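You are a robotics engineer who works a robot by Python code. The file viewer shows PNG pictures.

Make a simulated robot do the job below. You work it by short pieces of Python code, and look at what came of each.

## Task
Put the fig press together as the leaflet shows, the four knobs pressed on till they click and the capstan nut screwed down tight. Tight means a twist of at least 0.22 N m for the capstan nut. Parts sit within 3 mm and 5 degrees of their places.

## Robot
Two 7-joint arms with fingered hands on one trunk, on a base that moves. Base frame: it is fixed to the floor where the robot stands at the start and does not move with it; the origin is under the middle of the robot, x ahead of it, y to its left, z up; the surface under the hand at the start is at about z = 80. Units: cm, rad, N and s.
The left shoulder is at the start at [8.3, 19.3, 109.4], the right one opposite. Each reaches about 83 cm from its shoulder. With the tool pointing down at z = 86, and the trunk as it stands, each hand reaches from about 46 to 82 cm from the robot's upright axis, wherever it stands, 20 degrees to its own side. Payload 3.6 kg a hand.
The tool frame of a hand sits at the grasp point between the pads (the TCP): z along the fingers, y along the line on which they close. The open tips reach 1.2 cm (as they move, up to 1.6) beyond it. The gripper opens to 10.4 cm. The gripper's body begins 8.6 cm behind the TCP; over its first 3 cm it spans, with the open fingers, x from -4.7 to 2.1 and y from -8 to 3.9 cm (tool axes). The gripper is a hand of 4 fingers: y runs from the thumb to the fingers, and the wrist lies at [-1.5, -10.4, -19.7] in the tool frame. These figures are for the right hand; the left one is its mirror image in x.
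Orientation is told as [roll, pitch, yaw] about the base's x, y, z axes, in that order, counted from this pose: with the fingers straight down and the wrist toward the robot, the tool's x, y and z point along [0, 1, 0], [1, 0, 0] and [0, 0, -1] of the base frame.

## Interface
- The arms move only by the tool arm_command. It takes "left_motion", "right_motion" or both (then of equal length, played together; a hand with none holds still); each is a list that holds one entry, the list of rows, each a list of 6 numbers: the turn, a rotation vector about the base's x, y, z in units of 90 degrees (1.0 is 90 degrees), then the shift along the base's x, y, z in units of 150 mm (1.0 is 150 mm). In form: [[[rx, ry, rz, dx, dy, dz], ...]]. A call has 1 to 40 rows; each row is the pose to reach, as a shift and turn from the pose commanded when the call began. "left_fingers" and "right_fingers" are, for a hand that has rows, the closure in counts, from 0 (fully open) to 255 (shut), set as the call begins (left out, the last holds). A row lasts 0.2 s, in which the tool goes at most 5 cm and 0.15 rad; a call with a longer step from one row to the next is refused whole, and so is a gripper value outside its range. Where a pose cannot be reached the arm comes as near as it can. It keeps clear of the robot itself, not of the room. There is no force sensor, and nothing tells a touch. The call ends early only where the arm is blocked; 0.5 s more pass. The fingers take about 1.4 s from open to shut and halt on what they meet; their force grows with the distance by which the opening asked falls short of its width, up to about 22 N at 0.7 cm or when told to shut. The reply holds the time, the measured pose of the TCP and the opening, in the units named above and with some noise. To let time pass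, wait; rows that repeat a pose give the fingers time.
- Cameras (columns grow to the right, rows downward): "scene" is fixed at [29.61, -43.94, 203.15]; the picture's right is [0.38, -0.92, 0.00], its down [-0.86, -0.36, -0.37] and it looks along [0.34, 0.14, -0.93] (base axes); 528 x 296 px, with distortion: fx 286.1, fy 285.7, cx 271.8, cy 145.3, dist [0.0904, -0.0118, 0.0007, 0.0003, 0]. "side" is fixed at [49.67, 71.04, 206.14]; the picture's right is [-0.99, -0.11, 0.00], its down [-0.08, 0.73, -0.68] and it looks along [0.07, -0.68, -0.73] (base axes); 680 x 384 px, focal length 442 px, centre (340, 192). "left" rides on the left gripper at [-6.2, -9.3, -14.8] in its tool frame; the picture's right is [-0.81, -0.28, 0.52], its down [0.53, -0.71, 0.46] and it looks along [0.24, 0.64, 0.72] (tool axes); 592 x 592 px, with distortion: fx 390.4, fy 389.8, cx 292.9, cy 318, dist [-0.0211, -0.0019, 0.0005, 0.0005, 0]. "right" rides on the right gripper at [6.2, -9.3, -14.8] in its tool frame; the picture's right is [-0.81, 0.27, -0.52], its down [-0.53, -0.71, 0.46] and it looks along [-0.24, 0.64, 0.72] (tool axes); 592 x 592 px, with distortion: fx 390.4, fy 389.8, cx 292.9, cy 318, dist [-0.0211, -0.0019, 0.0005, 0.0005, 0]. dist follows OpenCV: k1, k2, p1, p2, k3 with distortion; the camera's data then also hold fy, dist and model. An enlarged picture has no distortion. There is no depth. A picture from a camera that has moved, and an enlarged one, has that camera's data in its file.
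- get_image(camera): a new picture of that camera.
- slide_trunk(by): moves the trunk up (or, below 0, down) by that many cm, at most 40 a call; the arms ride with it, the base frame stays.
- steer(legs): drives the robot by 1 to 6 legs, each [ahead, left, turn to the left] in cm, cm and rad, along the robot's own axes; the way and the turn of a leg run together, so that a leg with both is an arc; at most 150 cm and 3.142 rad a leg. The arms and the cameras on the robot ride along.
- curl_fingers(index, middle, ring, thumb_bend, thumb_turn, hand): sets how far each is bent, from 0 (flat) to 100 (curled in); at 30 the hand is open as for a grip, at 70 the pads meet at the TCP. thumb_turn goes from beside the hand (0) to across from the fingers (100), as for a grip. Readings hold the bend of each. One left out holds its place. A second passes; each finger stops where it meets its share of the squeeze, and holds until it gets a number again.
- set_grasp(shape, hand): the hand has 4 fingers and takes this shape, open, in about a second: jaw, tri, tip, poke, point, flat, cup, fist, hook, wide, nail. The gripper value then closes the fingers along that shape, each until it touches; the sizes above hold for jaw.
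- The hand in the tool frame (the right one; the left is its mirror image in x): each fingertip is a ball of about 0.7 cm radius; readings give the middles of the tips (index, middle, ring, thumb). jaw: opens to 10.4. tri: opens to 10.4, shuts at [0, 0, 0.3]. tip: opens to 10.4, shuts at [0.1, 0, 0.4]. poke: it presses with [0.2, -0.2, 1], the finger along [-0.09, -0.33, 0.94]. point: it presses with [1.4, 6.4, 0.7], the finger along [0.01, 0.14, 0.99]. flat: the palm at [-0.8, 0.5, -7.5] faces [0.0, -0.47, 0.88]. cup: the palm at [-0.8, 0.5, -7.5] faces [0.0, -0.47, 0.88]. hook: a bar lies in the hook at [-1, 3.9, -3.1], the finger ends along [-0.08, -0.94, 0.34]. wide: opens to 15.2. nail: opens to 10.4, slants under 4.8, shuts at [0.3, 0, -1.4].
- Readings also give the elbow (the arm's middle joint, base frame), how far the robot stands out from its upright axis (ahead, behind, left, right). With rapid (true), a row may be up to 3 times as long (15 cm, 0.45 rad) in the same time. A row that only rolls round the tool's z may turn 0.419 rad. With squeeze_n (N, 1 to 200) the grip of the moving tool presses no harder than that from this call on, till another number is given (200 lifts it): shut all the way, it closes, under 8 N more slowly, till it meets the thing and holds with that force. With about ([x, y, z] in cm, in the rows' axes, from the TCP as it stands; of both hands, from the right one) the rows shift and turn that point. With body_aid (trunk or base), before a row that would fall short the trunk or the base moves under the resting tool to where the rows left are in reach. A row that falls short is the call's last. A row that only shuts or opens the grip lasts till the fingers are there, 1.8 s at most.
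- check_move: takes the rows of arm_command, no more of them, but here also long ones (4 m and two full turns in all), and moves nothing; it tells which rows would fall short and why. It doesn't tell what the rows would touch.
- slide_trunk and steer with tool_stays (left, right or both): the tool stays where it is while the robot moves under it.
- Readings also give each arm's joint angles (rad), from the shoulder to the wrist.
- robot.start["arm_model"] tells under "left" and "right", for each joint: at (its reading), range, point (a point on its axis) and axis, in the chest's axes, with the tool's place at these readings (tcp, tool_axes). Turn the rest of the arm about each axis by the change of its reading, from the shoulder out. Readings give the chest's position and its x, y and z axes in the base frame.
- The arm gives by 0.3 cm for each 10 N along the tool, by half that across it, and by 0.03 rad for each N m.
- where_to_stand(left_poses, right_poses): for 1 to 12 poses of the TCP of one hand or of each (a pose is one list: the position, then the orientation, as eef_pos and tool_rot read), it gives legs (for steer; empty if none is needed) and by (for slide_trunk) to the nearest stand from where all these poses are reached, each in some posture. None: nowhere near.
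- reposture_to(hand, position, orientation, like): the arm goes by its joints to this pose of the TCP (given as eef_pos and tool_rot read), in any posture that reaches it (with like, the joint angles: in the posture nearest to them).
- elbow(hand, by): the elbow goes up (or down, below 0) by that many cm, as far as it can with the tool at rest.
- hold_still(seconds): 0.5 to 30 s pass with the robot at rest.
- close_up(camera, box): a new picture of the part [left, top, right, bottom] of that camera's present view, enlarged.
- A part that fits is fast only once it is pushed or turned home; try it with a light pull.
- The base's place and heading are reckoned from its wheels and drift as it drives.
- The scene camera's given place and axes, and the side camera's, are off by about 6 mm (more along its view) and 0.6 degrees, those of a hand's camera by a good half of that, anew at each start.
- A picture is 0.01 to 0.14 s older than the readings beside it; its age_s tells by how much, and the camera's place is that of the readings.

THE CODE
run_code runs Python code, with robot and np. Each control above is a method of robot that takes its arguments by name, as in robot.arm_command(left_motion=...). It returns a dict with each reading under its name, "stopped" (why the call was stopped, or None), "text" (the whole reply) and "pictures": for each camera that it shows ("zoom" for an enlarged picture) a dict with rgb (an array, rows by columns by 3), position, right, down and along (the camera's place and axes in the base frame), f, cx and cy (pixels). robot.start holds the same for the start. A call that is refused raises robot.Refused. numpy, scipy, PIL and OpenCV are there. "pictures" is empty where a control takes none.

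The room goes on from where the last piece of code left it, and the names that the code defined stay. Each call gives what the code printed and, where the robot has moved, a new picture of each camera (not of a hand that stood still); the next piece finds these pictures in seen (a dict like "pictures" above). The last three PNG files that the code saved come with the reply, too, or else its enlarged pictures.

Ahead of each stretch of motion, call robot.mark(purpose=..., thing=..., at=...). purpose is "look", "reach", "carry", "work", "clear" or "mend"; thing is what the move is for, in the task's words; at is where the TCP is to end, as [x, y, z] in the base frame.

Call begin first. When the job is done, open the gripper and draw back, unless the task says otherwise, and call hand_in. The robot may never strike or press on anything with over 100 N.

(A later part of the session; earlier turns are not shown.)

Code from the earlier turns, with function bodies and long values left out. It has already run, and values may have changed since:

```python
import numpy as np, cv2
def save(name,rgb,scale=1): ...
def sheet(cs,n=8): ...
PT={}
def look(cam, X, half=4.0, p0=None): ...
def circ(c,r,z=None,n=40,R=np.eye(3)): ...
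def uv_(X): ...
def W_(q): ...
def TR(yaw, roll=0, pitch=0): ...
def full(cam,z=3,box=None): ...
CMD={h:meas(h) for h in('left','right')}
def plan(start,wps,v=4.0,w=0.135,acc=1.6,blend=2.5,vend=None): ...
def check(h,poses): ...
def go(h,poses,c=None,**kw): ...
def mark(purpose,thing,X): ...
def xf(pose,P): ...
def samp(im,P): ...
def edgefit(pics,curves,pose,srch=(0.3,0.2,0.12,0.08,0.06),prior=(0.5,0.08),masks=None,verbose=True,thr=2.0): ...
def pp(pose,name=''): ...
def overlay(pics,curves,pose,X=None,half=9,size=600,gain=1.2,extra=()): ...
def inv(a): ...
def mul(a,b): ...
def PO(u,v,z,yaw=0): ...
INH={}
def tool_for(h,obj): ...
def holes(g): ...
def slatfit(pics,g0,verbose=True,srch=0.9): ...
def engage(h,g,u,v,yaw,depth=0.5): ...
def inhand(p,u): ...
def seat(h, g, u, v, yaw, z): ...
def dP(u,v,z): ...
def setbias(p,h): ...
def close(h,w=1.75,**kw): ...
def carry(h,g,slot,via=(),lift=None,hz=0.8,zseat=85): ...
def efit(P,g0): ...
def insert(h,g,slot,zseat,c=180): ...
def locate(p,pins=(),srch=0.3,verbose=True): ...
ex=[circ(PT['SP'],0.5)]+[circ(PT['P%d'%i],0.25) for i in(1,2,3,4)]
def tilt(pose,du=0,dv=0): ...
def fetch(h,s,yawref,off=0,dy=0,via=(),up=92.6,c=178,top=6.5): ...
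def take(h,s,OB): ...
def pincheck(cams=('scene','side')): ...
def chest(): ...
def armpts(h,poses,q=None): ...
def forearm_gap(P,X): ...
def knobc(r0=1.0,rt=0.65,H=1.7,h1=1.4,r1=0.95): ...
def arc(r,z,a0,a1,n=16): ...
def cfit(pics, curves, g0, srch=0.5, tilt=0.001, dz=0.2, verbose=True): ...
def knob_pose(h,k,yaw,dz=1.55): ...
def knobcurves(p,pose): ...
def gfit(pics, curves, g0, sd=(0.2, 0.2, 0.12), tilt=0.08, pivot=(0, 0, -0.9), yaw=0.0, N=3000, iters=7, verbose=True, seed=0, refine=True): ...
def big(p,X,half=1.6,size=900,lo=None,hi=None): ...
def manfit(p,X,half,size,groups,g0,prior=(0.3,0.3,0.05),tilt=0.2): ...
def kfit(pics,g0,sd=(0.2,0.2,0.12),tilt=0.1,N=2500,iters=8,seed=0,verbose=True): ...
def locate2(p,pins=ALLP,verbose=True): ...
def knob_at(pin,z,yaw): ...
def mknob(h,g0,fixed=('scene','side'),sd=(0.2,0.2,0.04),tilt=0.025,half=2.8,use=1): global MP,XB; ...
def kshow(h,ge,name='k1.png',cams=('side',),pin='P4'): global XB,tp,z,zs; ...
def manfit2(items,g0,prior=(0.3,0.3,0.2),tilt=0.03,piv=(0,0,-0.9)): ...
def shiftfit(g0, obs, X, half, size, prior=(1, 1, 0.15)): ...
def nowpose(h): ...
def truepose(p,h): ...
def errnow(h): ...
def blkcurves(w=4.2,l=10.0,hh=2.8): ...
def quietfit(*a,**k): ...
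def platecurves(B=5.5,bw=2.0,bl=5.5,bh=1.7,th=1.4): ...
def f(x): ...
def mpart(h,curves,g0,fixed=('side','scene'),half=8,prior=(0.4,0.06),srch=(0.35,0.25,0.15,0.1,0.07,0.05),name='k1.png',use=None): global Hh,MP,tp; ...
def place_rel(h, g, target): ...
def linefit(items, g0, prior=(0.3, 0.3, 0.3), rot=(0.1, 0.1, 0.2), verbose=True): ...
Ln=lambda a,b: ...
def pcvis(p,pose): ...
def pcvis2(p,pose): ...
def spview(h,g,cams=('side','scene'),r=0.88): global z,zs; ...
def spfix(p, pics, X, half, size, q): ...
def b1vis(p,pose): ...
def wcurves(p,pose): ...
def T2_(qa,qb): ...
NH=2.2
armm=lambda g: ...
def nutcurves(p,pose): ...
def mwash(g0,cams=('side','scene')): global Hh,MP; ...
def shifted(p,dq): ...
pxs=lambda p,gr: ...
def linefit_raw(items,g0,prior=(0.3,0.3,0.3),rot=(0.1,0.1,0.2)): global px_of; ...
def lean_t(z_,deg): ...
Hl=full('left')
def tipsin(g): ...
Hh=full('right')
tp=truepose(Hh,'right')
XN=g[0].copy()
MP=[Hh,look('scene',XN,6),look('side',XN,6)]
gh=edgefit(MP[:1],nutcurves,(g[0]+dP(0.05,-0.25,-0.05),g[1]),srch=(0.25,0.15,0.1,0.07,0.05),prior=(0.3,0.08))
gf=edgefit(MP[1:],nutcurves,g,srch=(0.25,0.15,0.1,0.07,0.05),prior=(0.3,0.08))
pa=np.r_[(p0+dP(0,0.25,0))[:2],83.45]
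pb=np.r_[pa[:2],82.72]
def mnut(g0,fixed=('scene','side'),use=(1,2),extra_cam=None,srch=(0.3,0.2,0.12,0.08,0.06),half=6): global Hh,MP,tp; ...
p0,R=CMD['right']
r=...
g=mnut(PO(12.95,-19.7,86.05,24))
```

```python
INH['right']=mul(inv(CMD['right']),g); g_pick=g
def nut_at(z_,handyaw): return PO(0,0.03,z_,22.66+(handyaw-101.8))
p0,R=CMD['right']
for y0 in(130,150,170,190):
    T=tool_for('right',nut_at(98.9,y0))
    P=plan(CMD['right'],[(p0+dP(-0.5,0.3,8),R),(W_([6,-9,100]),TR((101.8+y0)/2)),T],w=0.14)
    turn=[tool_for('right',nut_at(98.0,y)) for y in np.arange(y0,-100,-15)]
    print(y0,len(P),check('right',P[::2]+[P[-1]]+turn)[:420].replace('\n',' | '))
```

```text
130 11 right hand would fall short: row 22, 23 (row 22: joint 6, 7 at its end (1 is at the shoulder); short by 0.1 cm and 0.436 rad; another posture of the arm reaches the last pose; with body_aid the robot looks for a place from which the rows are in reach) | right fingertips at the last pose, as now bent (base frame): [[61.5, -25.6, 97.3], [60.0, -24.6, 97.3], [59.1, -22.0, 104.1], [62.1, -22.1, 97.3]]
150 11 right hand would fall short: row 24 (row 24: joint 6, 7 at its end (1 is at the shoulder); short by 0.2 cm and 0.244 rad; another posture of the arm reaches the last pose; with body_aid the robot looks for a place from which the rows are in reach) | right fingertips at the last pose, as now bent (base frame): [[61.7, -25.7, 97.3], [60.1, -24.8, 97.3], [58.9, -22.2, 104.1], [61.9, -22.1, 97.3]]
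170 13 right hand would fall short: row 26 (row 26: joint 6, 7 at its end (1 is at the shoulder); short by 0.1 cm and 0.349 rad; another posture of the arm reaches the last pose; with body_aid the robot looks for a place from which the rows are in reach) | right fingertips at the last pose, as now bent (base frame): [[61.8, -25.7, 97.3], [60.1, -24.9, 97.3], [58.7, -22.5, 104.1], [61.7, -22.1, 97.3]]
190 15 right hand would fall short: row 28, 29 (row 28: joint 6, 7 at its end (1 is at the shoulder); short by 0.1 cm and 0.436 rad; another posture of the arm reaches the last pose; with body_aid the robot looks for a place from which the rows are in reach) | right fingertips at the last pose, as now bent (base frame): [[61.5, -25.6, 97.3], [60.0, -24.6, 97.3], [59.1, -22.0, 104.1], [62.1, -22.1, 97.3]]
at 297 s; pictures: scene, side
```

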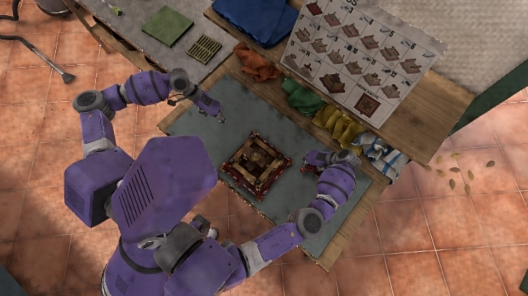

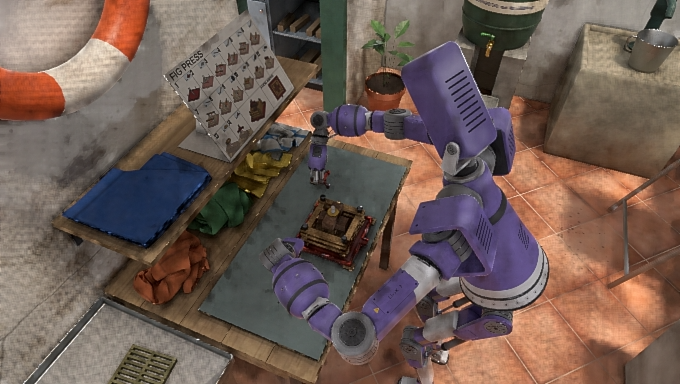

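```python
Y0=150
T=tool_for('right',nut_at(98.95,Y0))
P=plan(CMD['right'],[(p0+dP(-0.3,0,8),R,2.0,4),(W_([6,-9,100.3]),TR((101.8+Y0)/2+5),2.8,5),(T[0]+dP(0.2,-0.3,1.3),T[1],2.4,1.0),(T[0],T[1],0.8)],w=0.14*4/2.8,acc=1.0)
print(len(P),check('right',P)[:30])
mark('carry','capstan nut',T[0])
r=go('right',P); errnow('right'); print(r['right_fingertips'])
def mnut2(g0,half=6,use=(1,2,3),srch=(0.3,0.2,0.12,0.08,0.06),prior=(0.3,0.06)):
    global Hh,tp,MP,Hl
    Hh=full('right'); locate2(Hh,verbose=False); tp=truepose(Hh,'right')
    Hl=full('left'); locate2(Hl,verbose=False); zl=look('left',g0[0]-[0,0,1.5],half); zl['dv']=Hl.get('dv',0)
    MP=[Hh,zl]+[look(c,g0[0],half) for c in('scene','side')]
    g=edgefit([MP[i] for i in use],nutcurves,g0,srch=srch,prior=prior); pp(g); print('bottom',uv_(xf(g,[0,0,-NH])).round(2),'in cmd hand',mul(inv(CMD['right']),g)[0].round(2))
    L=[circ(PT['SP'],0.5),circ(W_([0,0.03,93.2]),1.9),xf(g,circ([0,0,-NH],1.39))]
    save('k1.png',sheet(overlay(MP,nutcurves,g,half=half,size=800,extra=L),2))
    return g
g=mnut2(mul(CMD['right'],INH['right']))
```

```text
17 every row is in reach
right fi
right n=17 t=300.9 pos(press) [ 0.48  0.58 98.52] err [-0.02  0.06 -0.13] rot err mrad [-4. -5.  1.] w 1.85 q [ 1.74  0.25 -1.27  1.25  1.94 -1.78 -1.55]
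NOTE ["right joints allow a turn about the tool's z of: [4.189, -1.571]"]
right err now [ 0.02  0.22 -0.11]
[[0.82, 2.02, 0.36], [-0.85, 1.5, 0.51], [-2.51, -0.43, -6.59], [0.11, -1.55, 0.19]]
inliers ['left 86/185', 'scene 111/197', 'side 87/186'] sd [0.004 0.006 0.003] [0.07 0.06 0.08]
 pos [-0.084  0.238 99.046] yaw 71.04 up-axis lean deg (u,v) [0.12 2.52]
bottom [-0.09  0.14 96.85] in cmd hand [ 0.55  0.38 -0.37]
at 301 s; pictures: scene, right, side, k1.png
```

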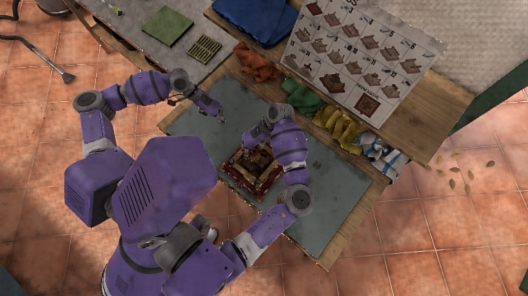

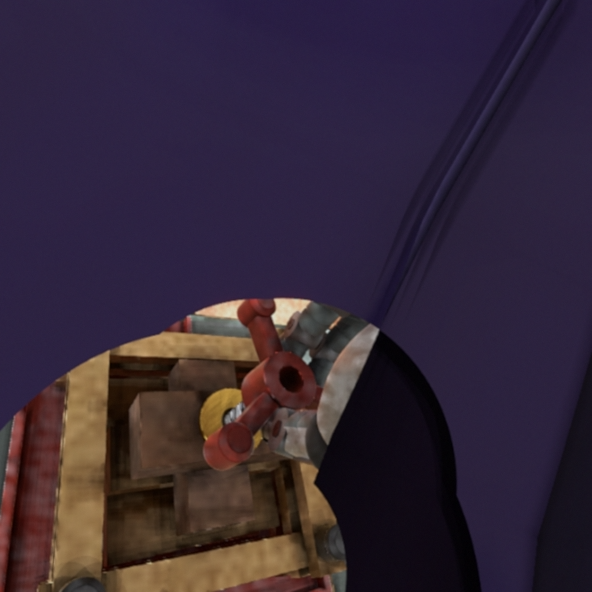

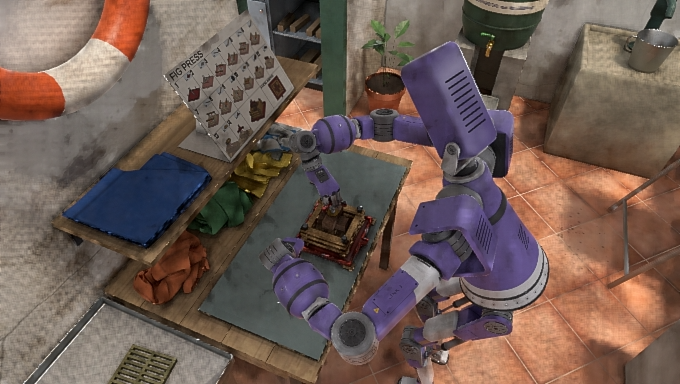

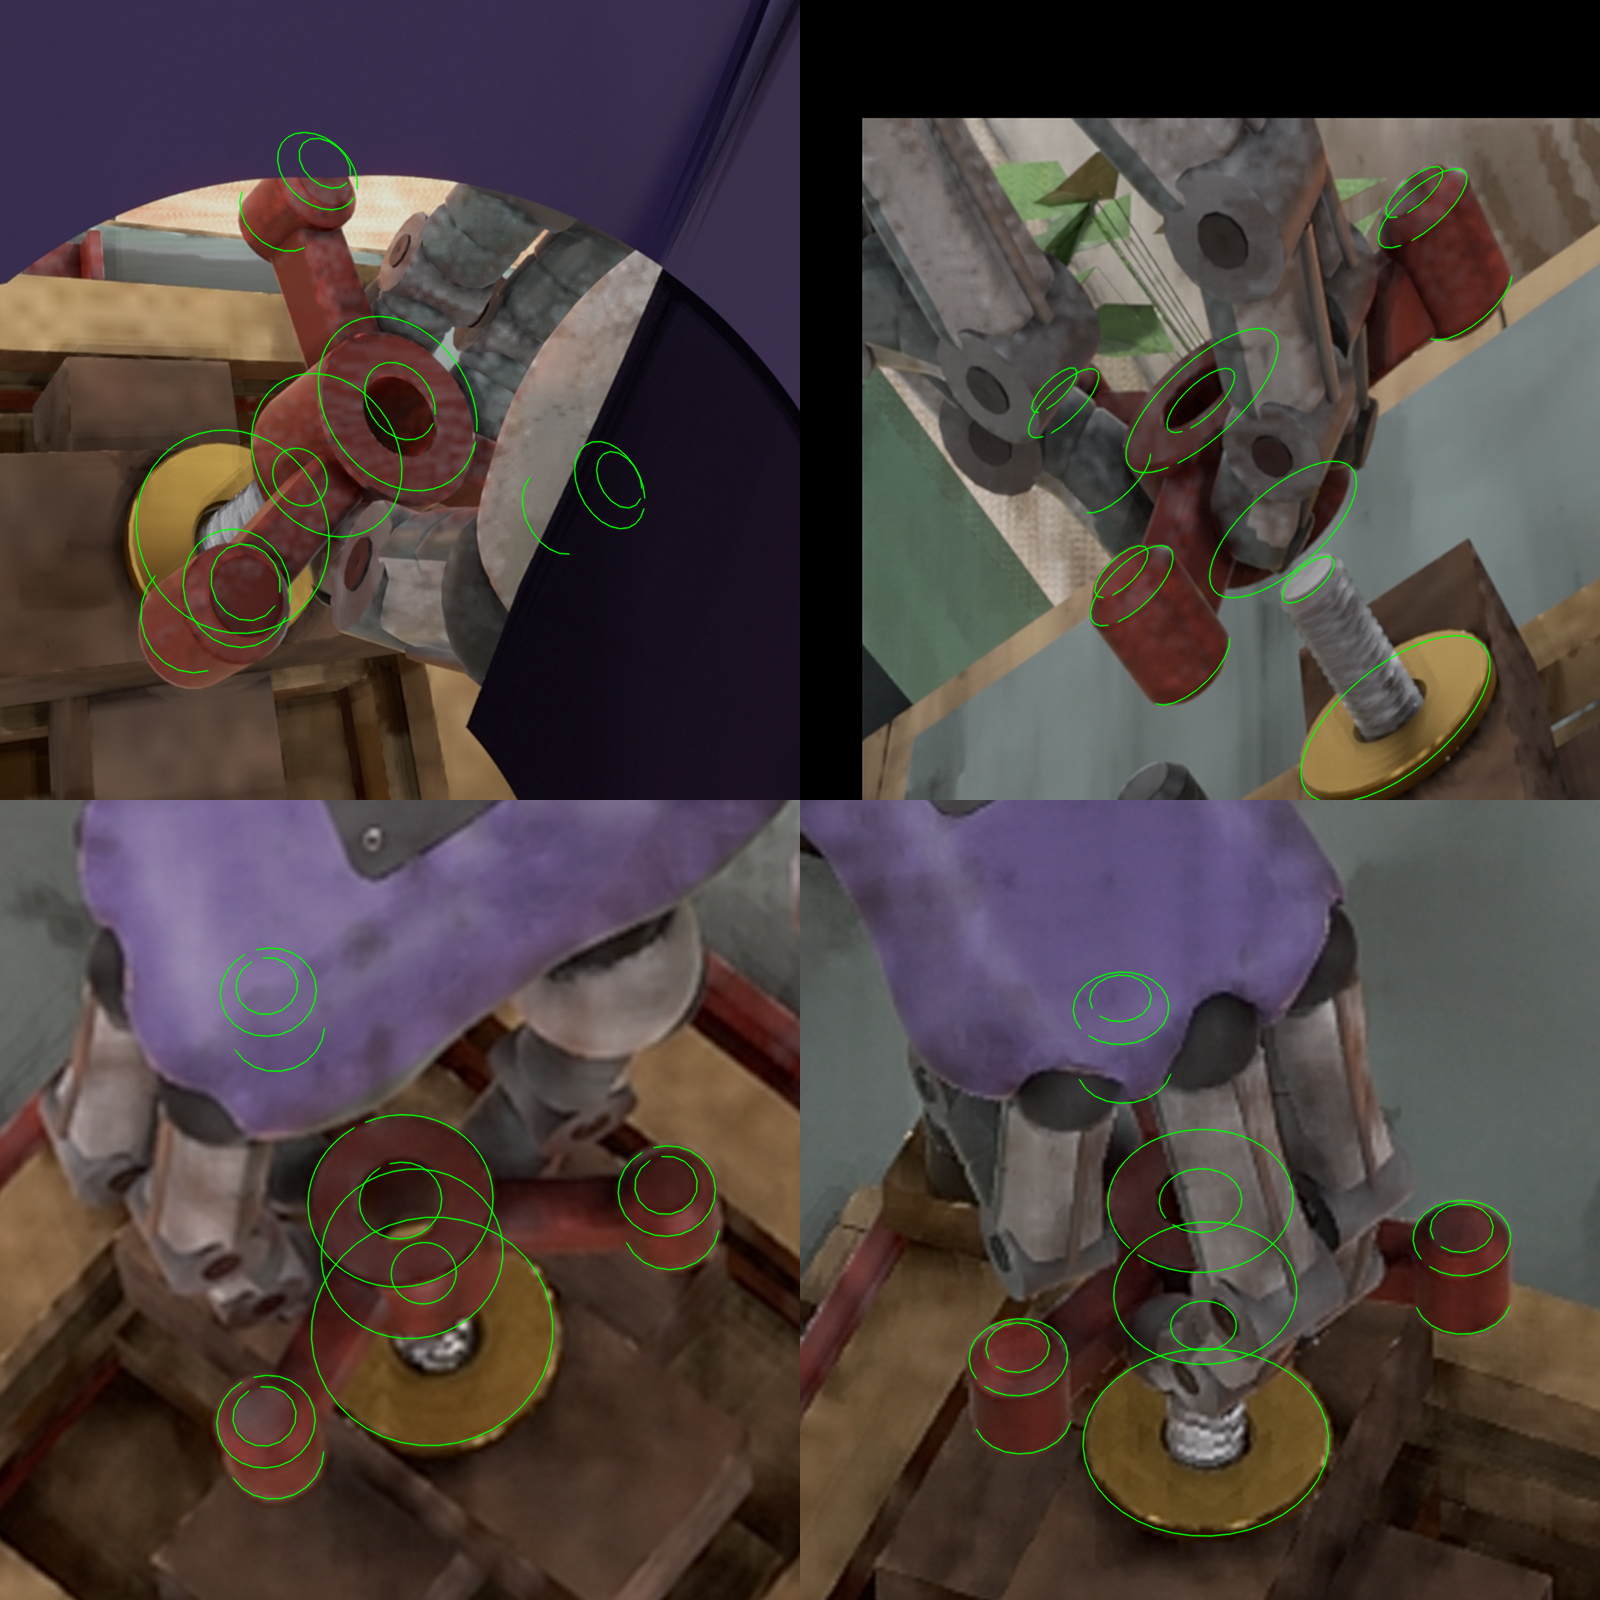

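```python
yn=71.0
T=place_rel('right',g,PO(0,0.04,98.35,yn-4))
mark('carry','capstan nut',T[0])
r=go('right',plan(CMD['right'],[(T[0],T[1],0.4)],w=0.4)); errnow('right'); print(r['right_fingertips'])
g=mnut2(PO(0,0.04,98.35,yn-4))
```

```text
right n=3 t=302.0 pos(press) [ 0.84  0.29 97.89] err [ 0.23 -0.   -0.08] rot err mrad [-1. -4.  2.] w 1.85 q [ 1.71  0.3  -1.24  1.29  1.94 -1.72 -1.52]
NOTE ["right joints allow a turn about the tool's z of: [4.189, -1.571]"]
right err now [0.09 0.23 0.01]
[[0.82, 2.02, 0.36], [-0.85, 1.5, 0.51], [-2.51, -0.43, -6.59], [0.11, -1.55, 0.19]]
inliers ['left 89/198', 'scene 89/191', 'side 89/195'] sd [0.004 0.007 0.004] [0.07 0.07 0.09]
 pos [ 0.044  0.048 98.41 ] yaw 67.13 up-axis lean deg (u,v) [-0.11  0.17]
bottom [ 0.05  0.04 96.21] in cmd hand [ 0.52  0.35 -0.43]
at 302 s; pictures: scene, right, side, k1.png
```

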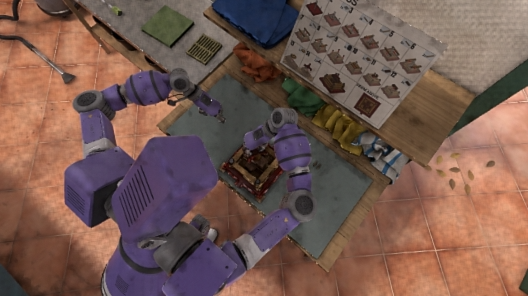

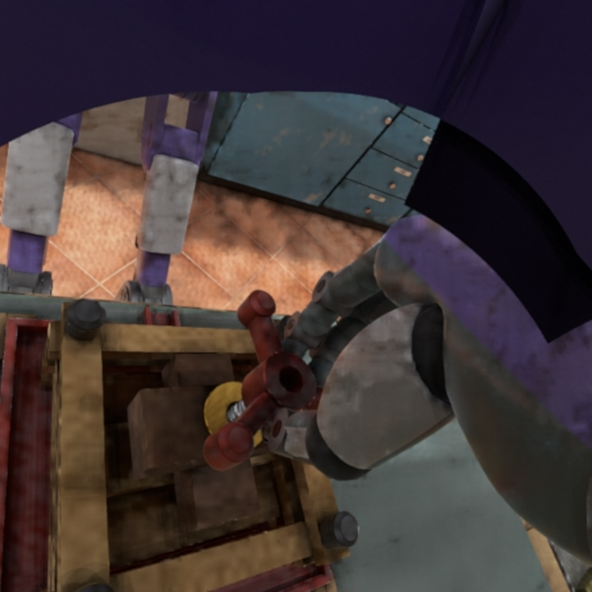

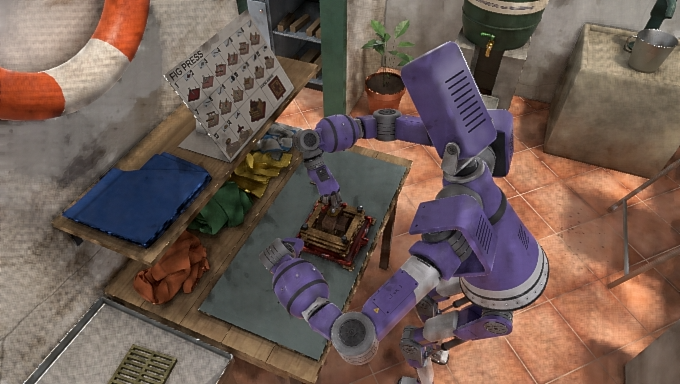

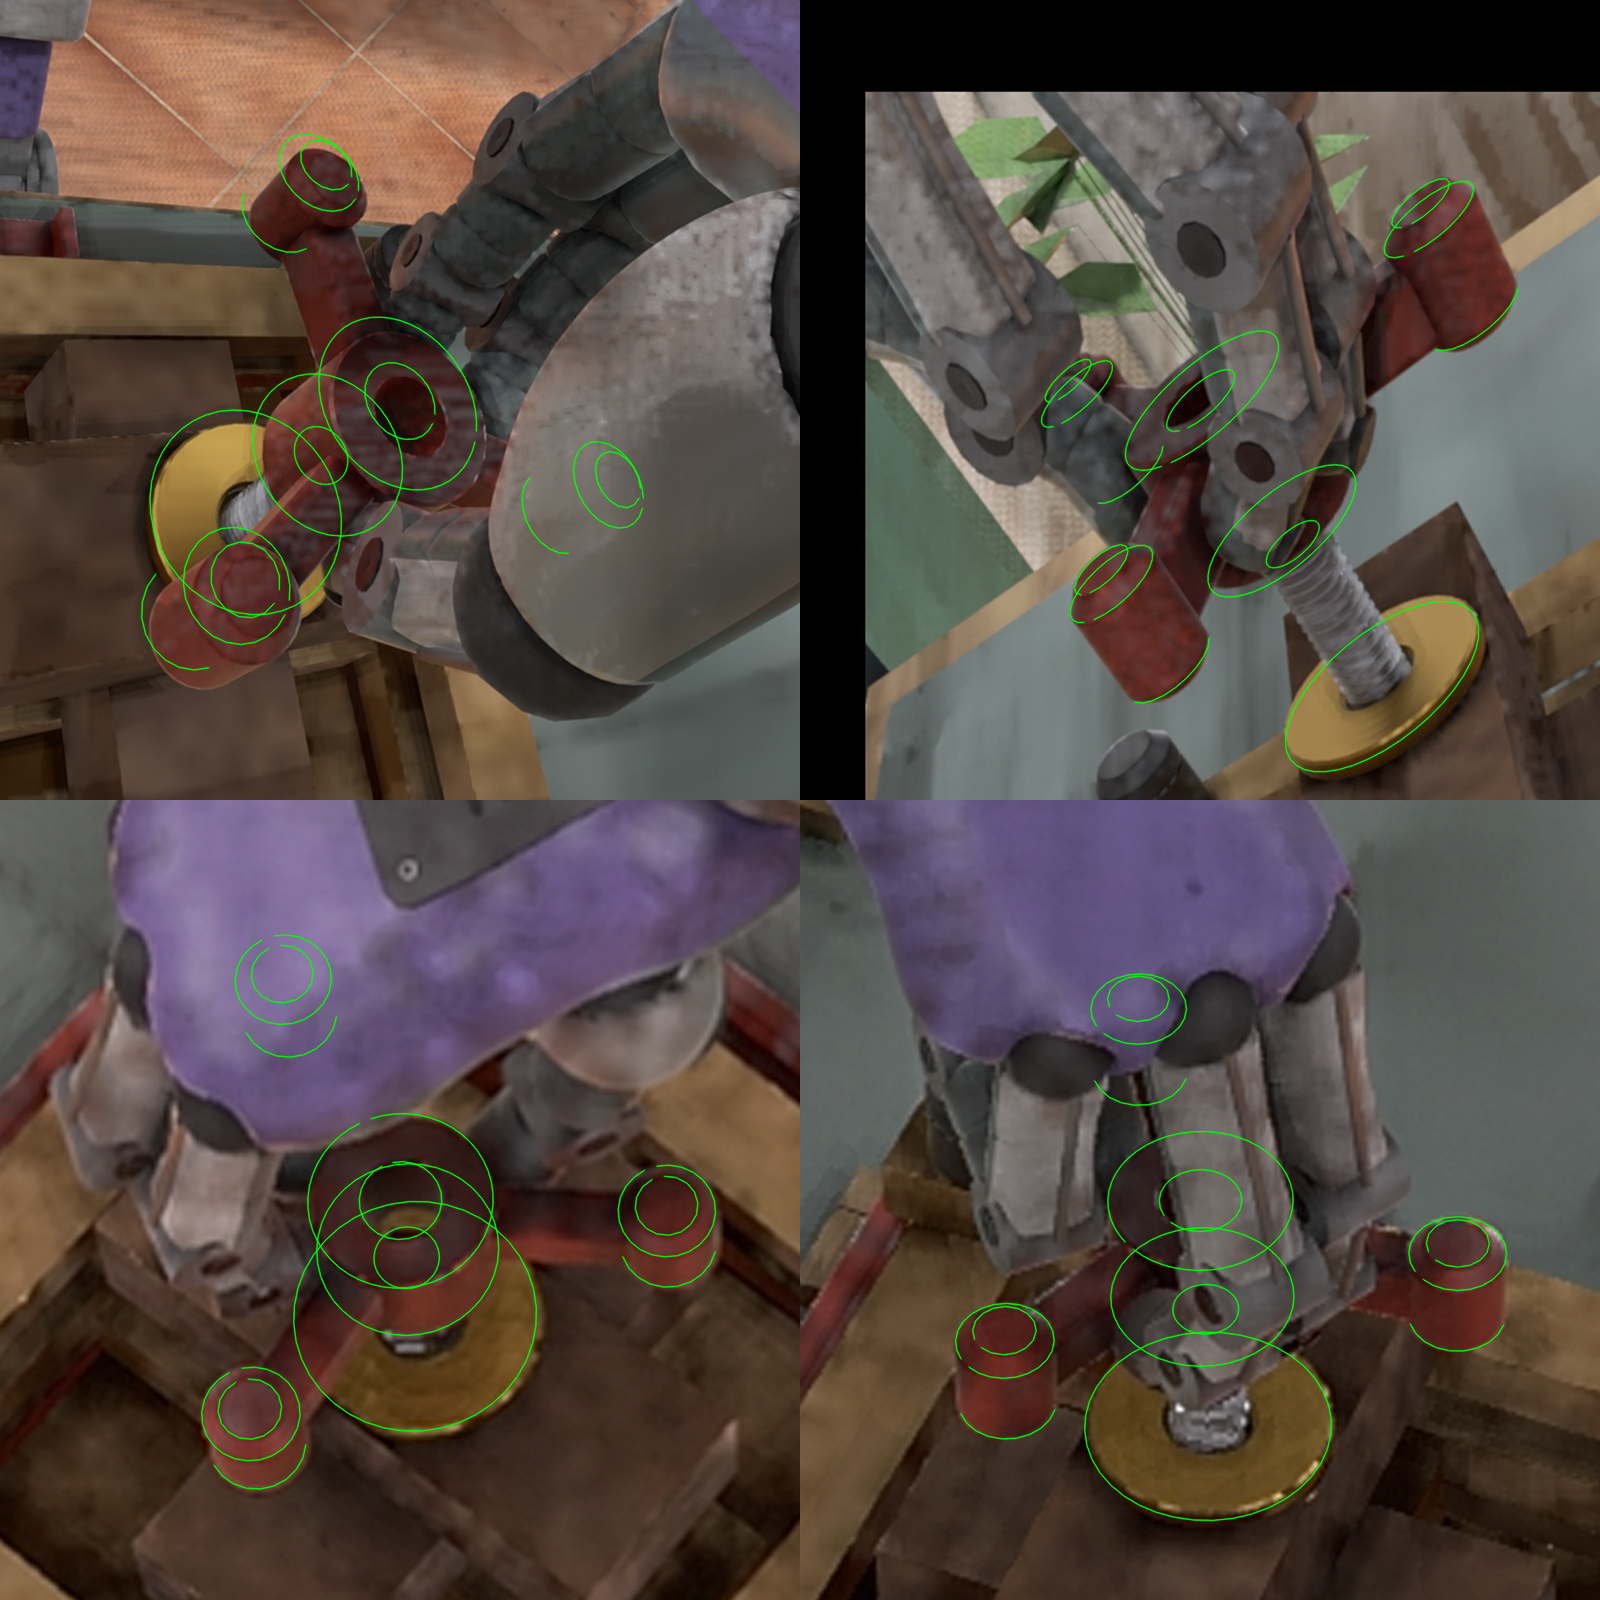

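```python
e0=errnow('right'); gh=g
p0,R=CMD['right']
p1=p0+dP(-0.06,0,-0.15); p2=p0+dP(-0.06,0,-0.85)
mark('carry','capstan nut',p2)
r=go('right',plan(CMD['right'],[(p1,R,0.2,0.03),(p2,R,0.25)])); errnow('right'); print(r['right_fingertips'])
g=mnut2((gh[0]+dP(-0.06,0,-0.6),gh[1]))
```

```text
right err now [0.09 0.23 0.01]
right n=4 t=303.2 pos(press) [ 0.69  0.36 96.95] err [ 0.15  0.07 -0.17] rot err mrad [-1. -4.  2.] w 1.84 q [ 1.7   0.3  -1.27  1.29  1.94 -1.7  -1.54]
NOTE ["right joints allow a turn about the tool's z of: [4.189, -1.571]"]
right err now [ 0.1   0.2  -0.01]
[[0.82, 2.02, 0.36], [-0.85, 1.5, 0.51], [-2.51, -0.43, -6.59], [0.11, -1.55, 0.19]]
inliers ['left 93/196', 'scene 97/195', 'side 89/192'] sd [0.004 0.006 0.004] [0.07 0.07 0.08]
 pos [-0.017 -0.034 97.571] yaw 66.81 up-axis lean deg (u,v) [-0.98  0.8 ]
bottom [ 0.02 -0.06 95.37] in cmd hand [ 0.58  0.3  -0.44]
at 303 s; pictures: scene, right, side, k1.png
```

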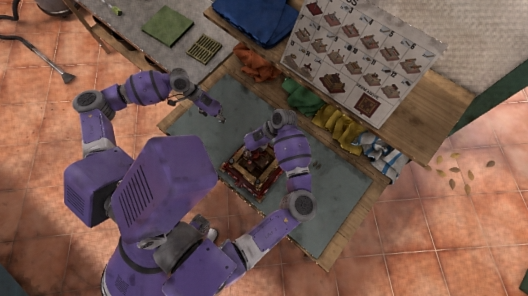

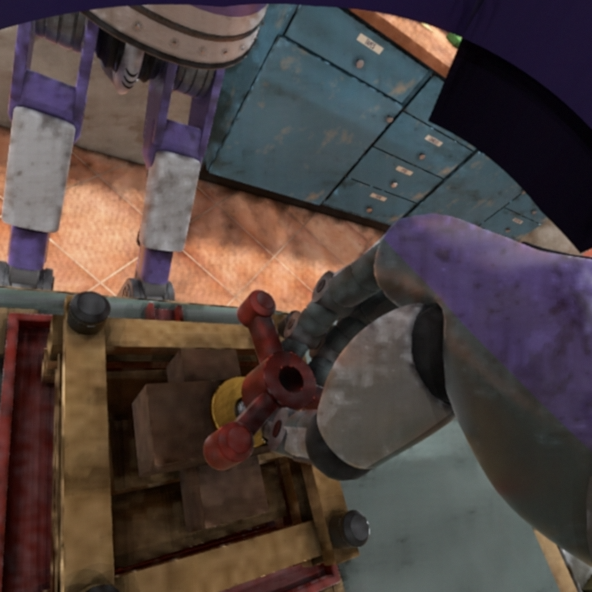

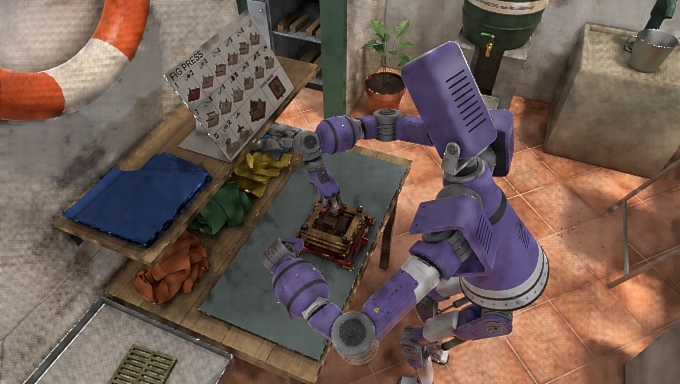

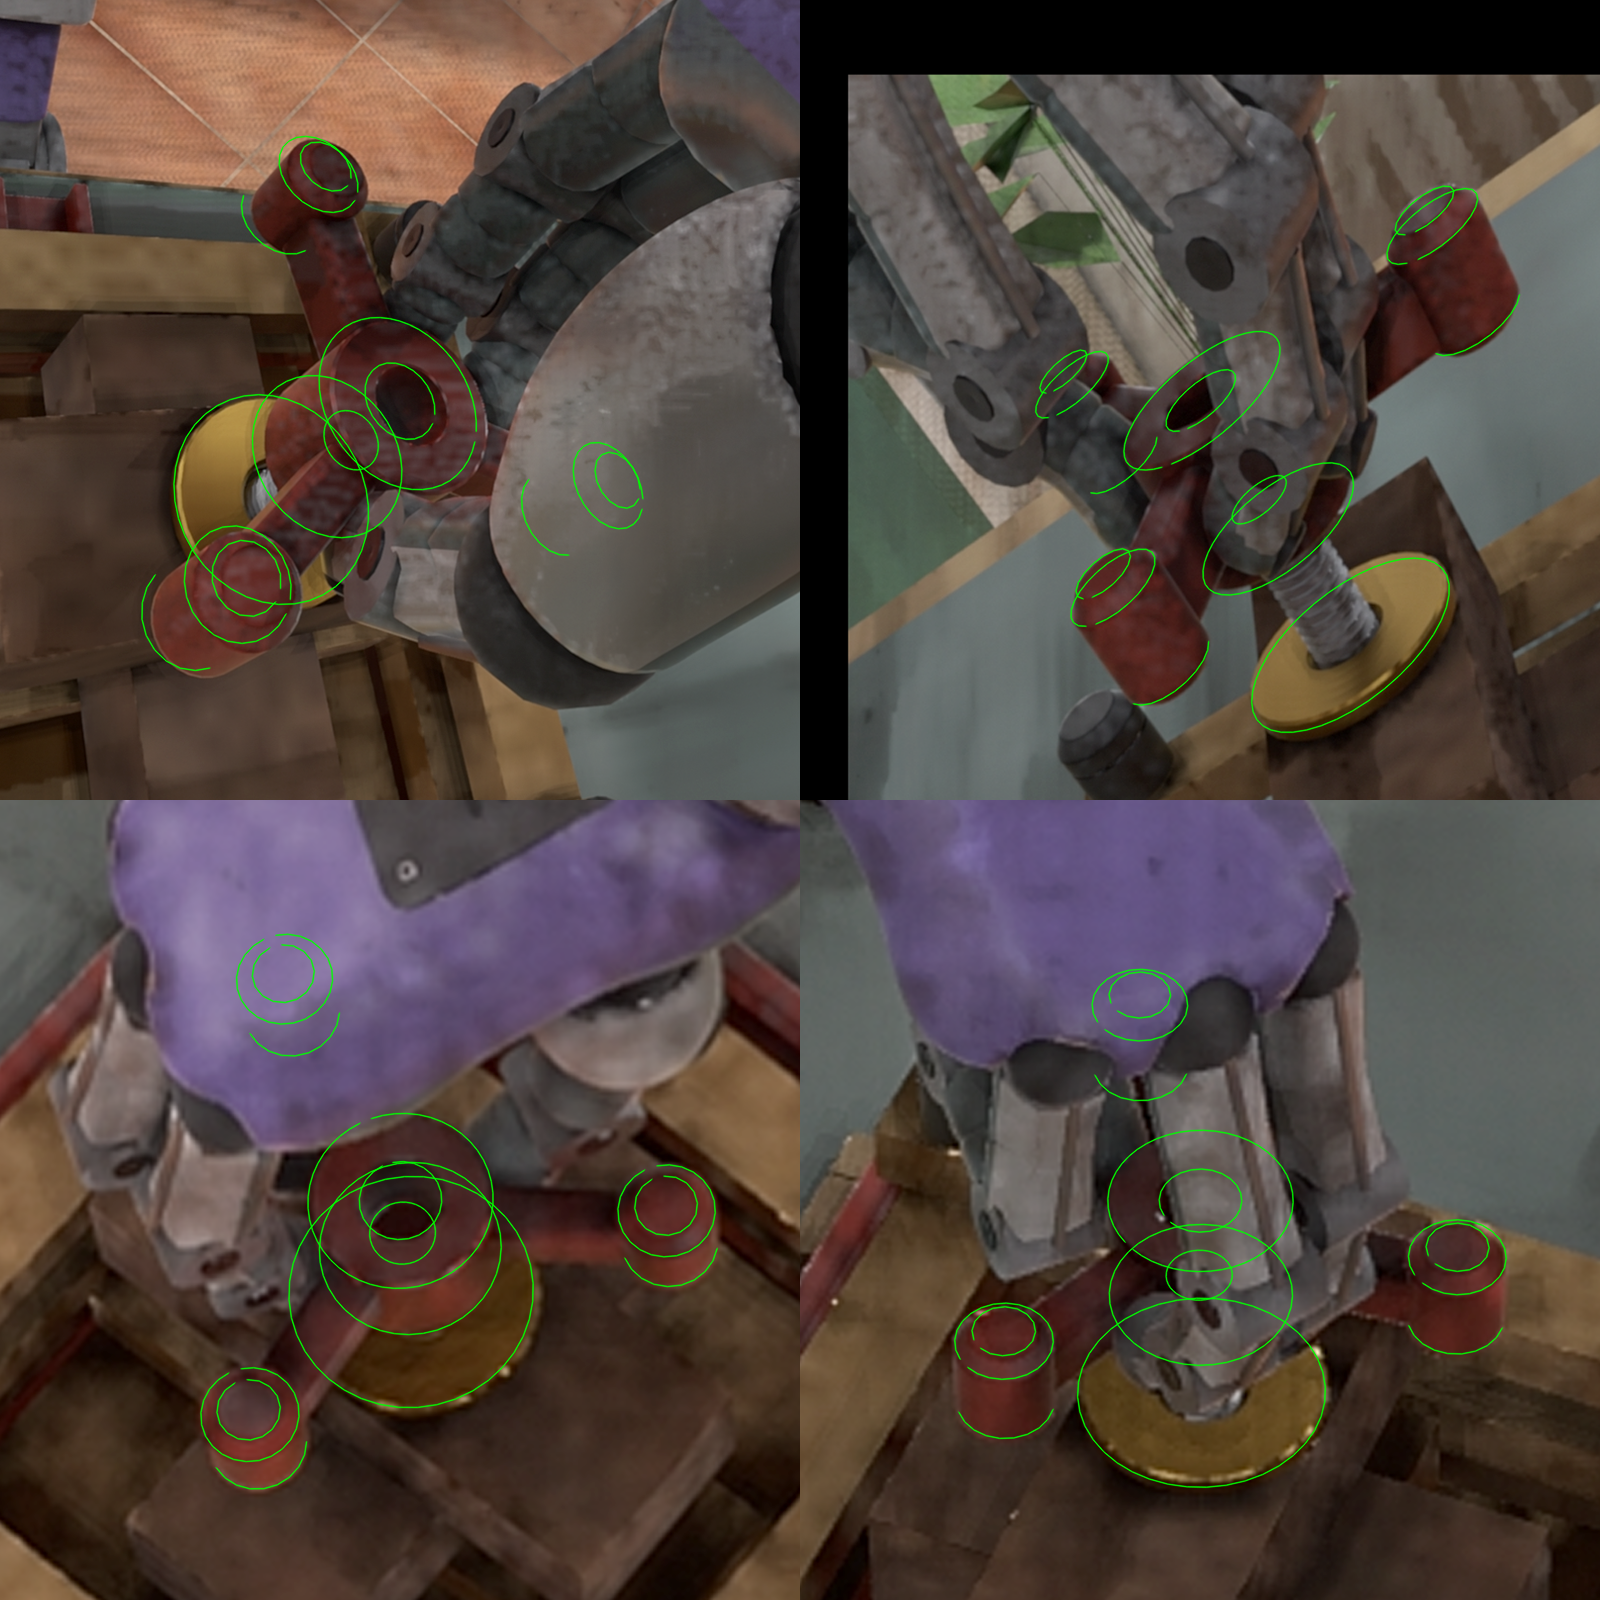

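```python
e0=errnow('right'); gh=g
p0,R=CMD['right']
p2=p0+dP(0.0,0.05,-0.8)
mark('carry','capstan nut',p2)
r=go('right',plan(CMD['right'],[(p2,R,0.25)])); errnow('right'); print(r['right_fingertips'])
g=mnut2((gh[0]+dP(0,0.04,-0.6),gh[1]))
```

```text
right err now [ 0.1   0.2  -0.01]
right n=4 t=304.2 pos(press) [ 0.59  0.34 96.08] err [ 0.05 -0.   -0.24] rot err mrad [-1. -4.  2.] w 1.84 q [ 1.69  0.3  -1.27  1.28  1.93 -1.69 -1.55]
NOTE ["right joints allow a turn about the tool's z of: [4.189, -1.571]"]
right err now [-0.02  0.07 -0.06]
[[0.82, 2.02, 0.36], [-0.85, 1.5, 0.51], [-2.51, -0.43, -6.59], [0.11, -1.55, 0.19]]
inliers ['left 87/195', 'scene 125/192', 'side 83/192'] sd [0.003 0.006 0.004] [0.08 0.07 0.08]
 pos [-0.042 -0.072 96.734] yaw 66.47 up-axis lean deg (u,v) [-1.19  1.84]
bottom [ 0.   -0.14 94.54] in cmd hand [ 0.67  0.27 -0.41]
at 304 s; pictures: scene, right, side, k1.png
```

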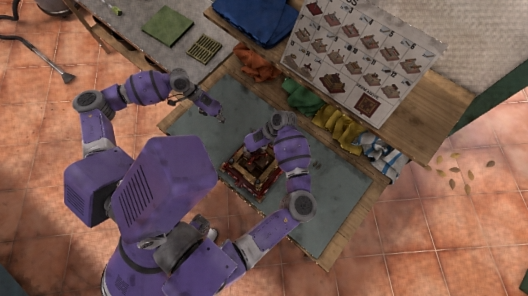

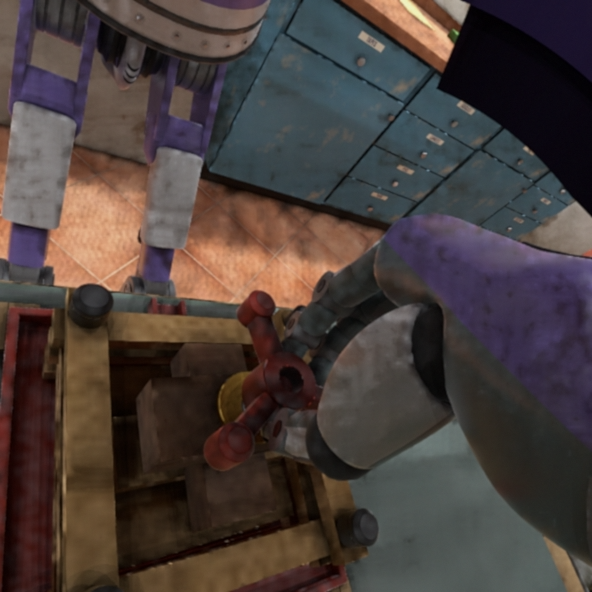

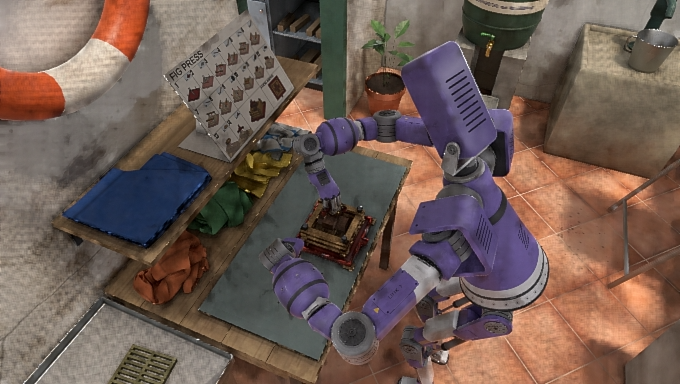

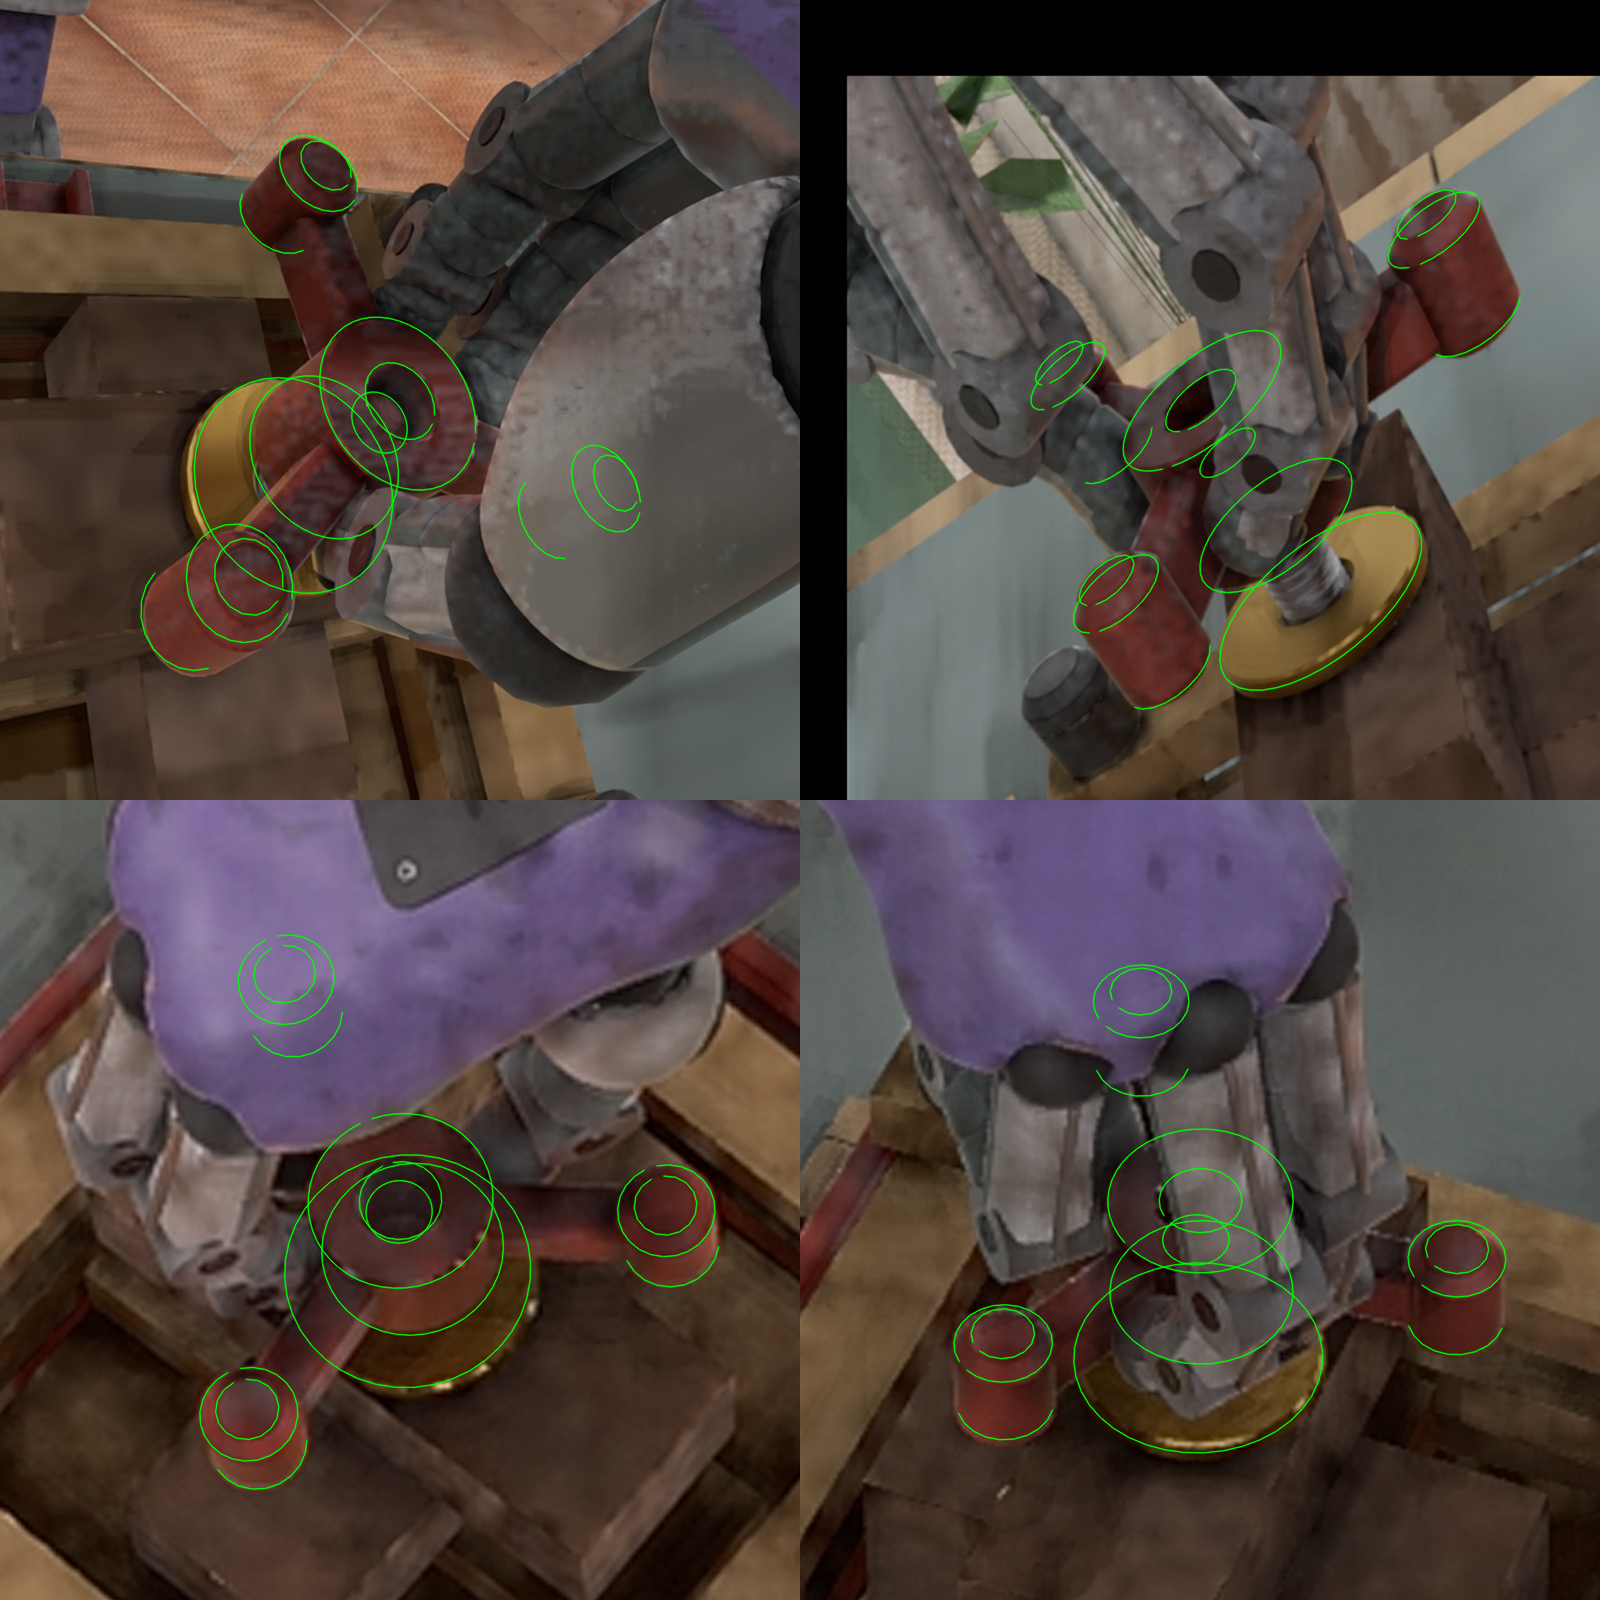

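```python
e0=errnow('right'); gh=g
T=place_rel('right',gh,tilt(PO(-0.02,-0.04,95.95,66.0),-0.3,0.5))
mark('carry','capstan nut',T[0])
r=go('right',plan(CMD['right'],[(T[0],T[1],0.25)],w=0.5)); errnow('right'); print(r['right_fingertips'])
g=mnut2(PO(-0.02,-0.04,96.1,66))
```

```text
right err now [-0.02  0.07 -0.06]
right n=4 t=305.2 pos(press) [ 0.61  0.37 95.72] err [ 0.05 -0.01  0.19] rot err mrad [-3. -5.  4.] w 1.84 q [ 1.67  0.3  -1.26  1.26  1.94 -1.69 -1.57]
NOTE ["right joints allow a turn about the tool's z of: [4.189, -1.571]"]
right err now [ 0.09 -0.03  0.27]
[[0.82, 2.02, 0.36], [-0.85, 1.5, 0.51], [-2.51, -0.43, -6.59], [0.11, -1.55, 0.19]]
inliers ['left 76/192', 'scene 82/185', 'side 105/206'] sd [0.004 0.006 0.004] [0.07 0.07 0.08]
 pos [ 0.015  0.022 96.236] yaw 66.66 up-axis lean deg (u,v) [ 1.84 -2.67]
bottom [-0.06  0.12 94.04] in cmd hand [ 0.6   0.3  -0.69]
at 305 s; pictures: scene, right, side, k1.png
```

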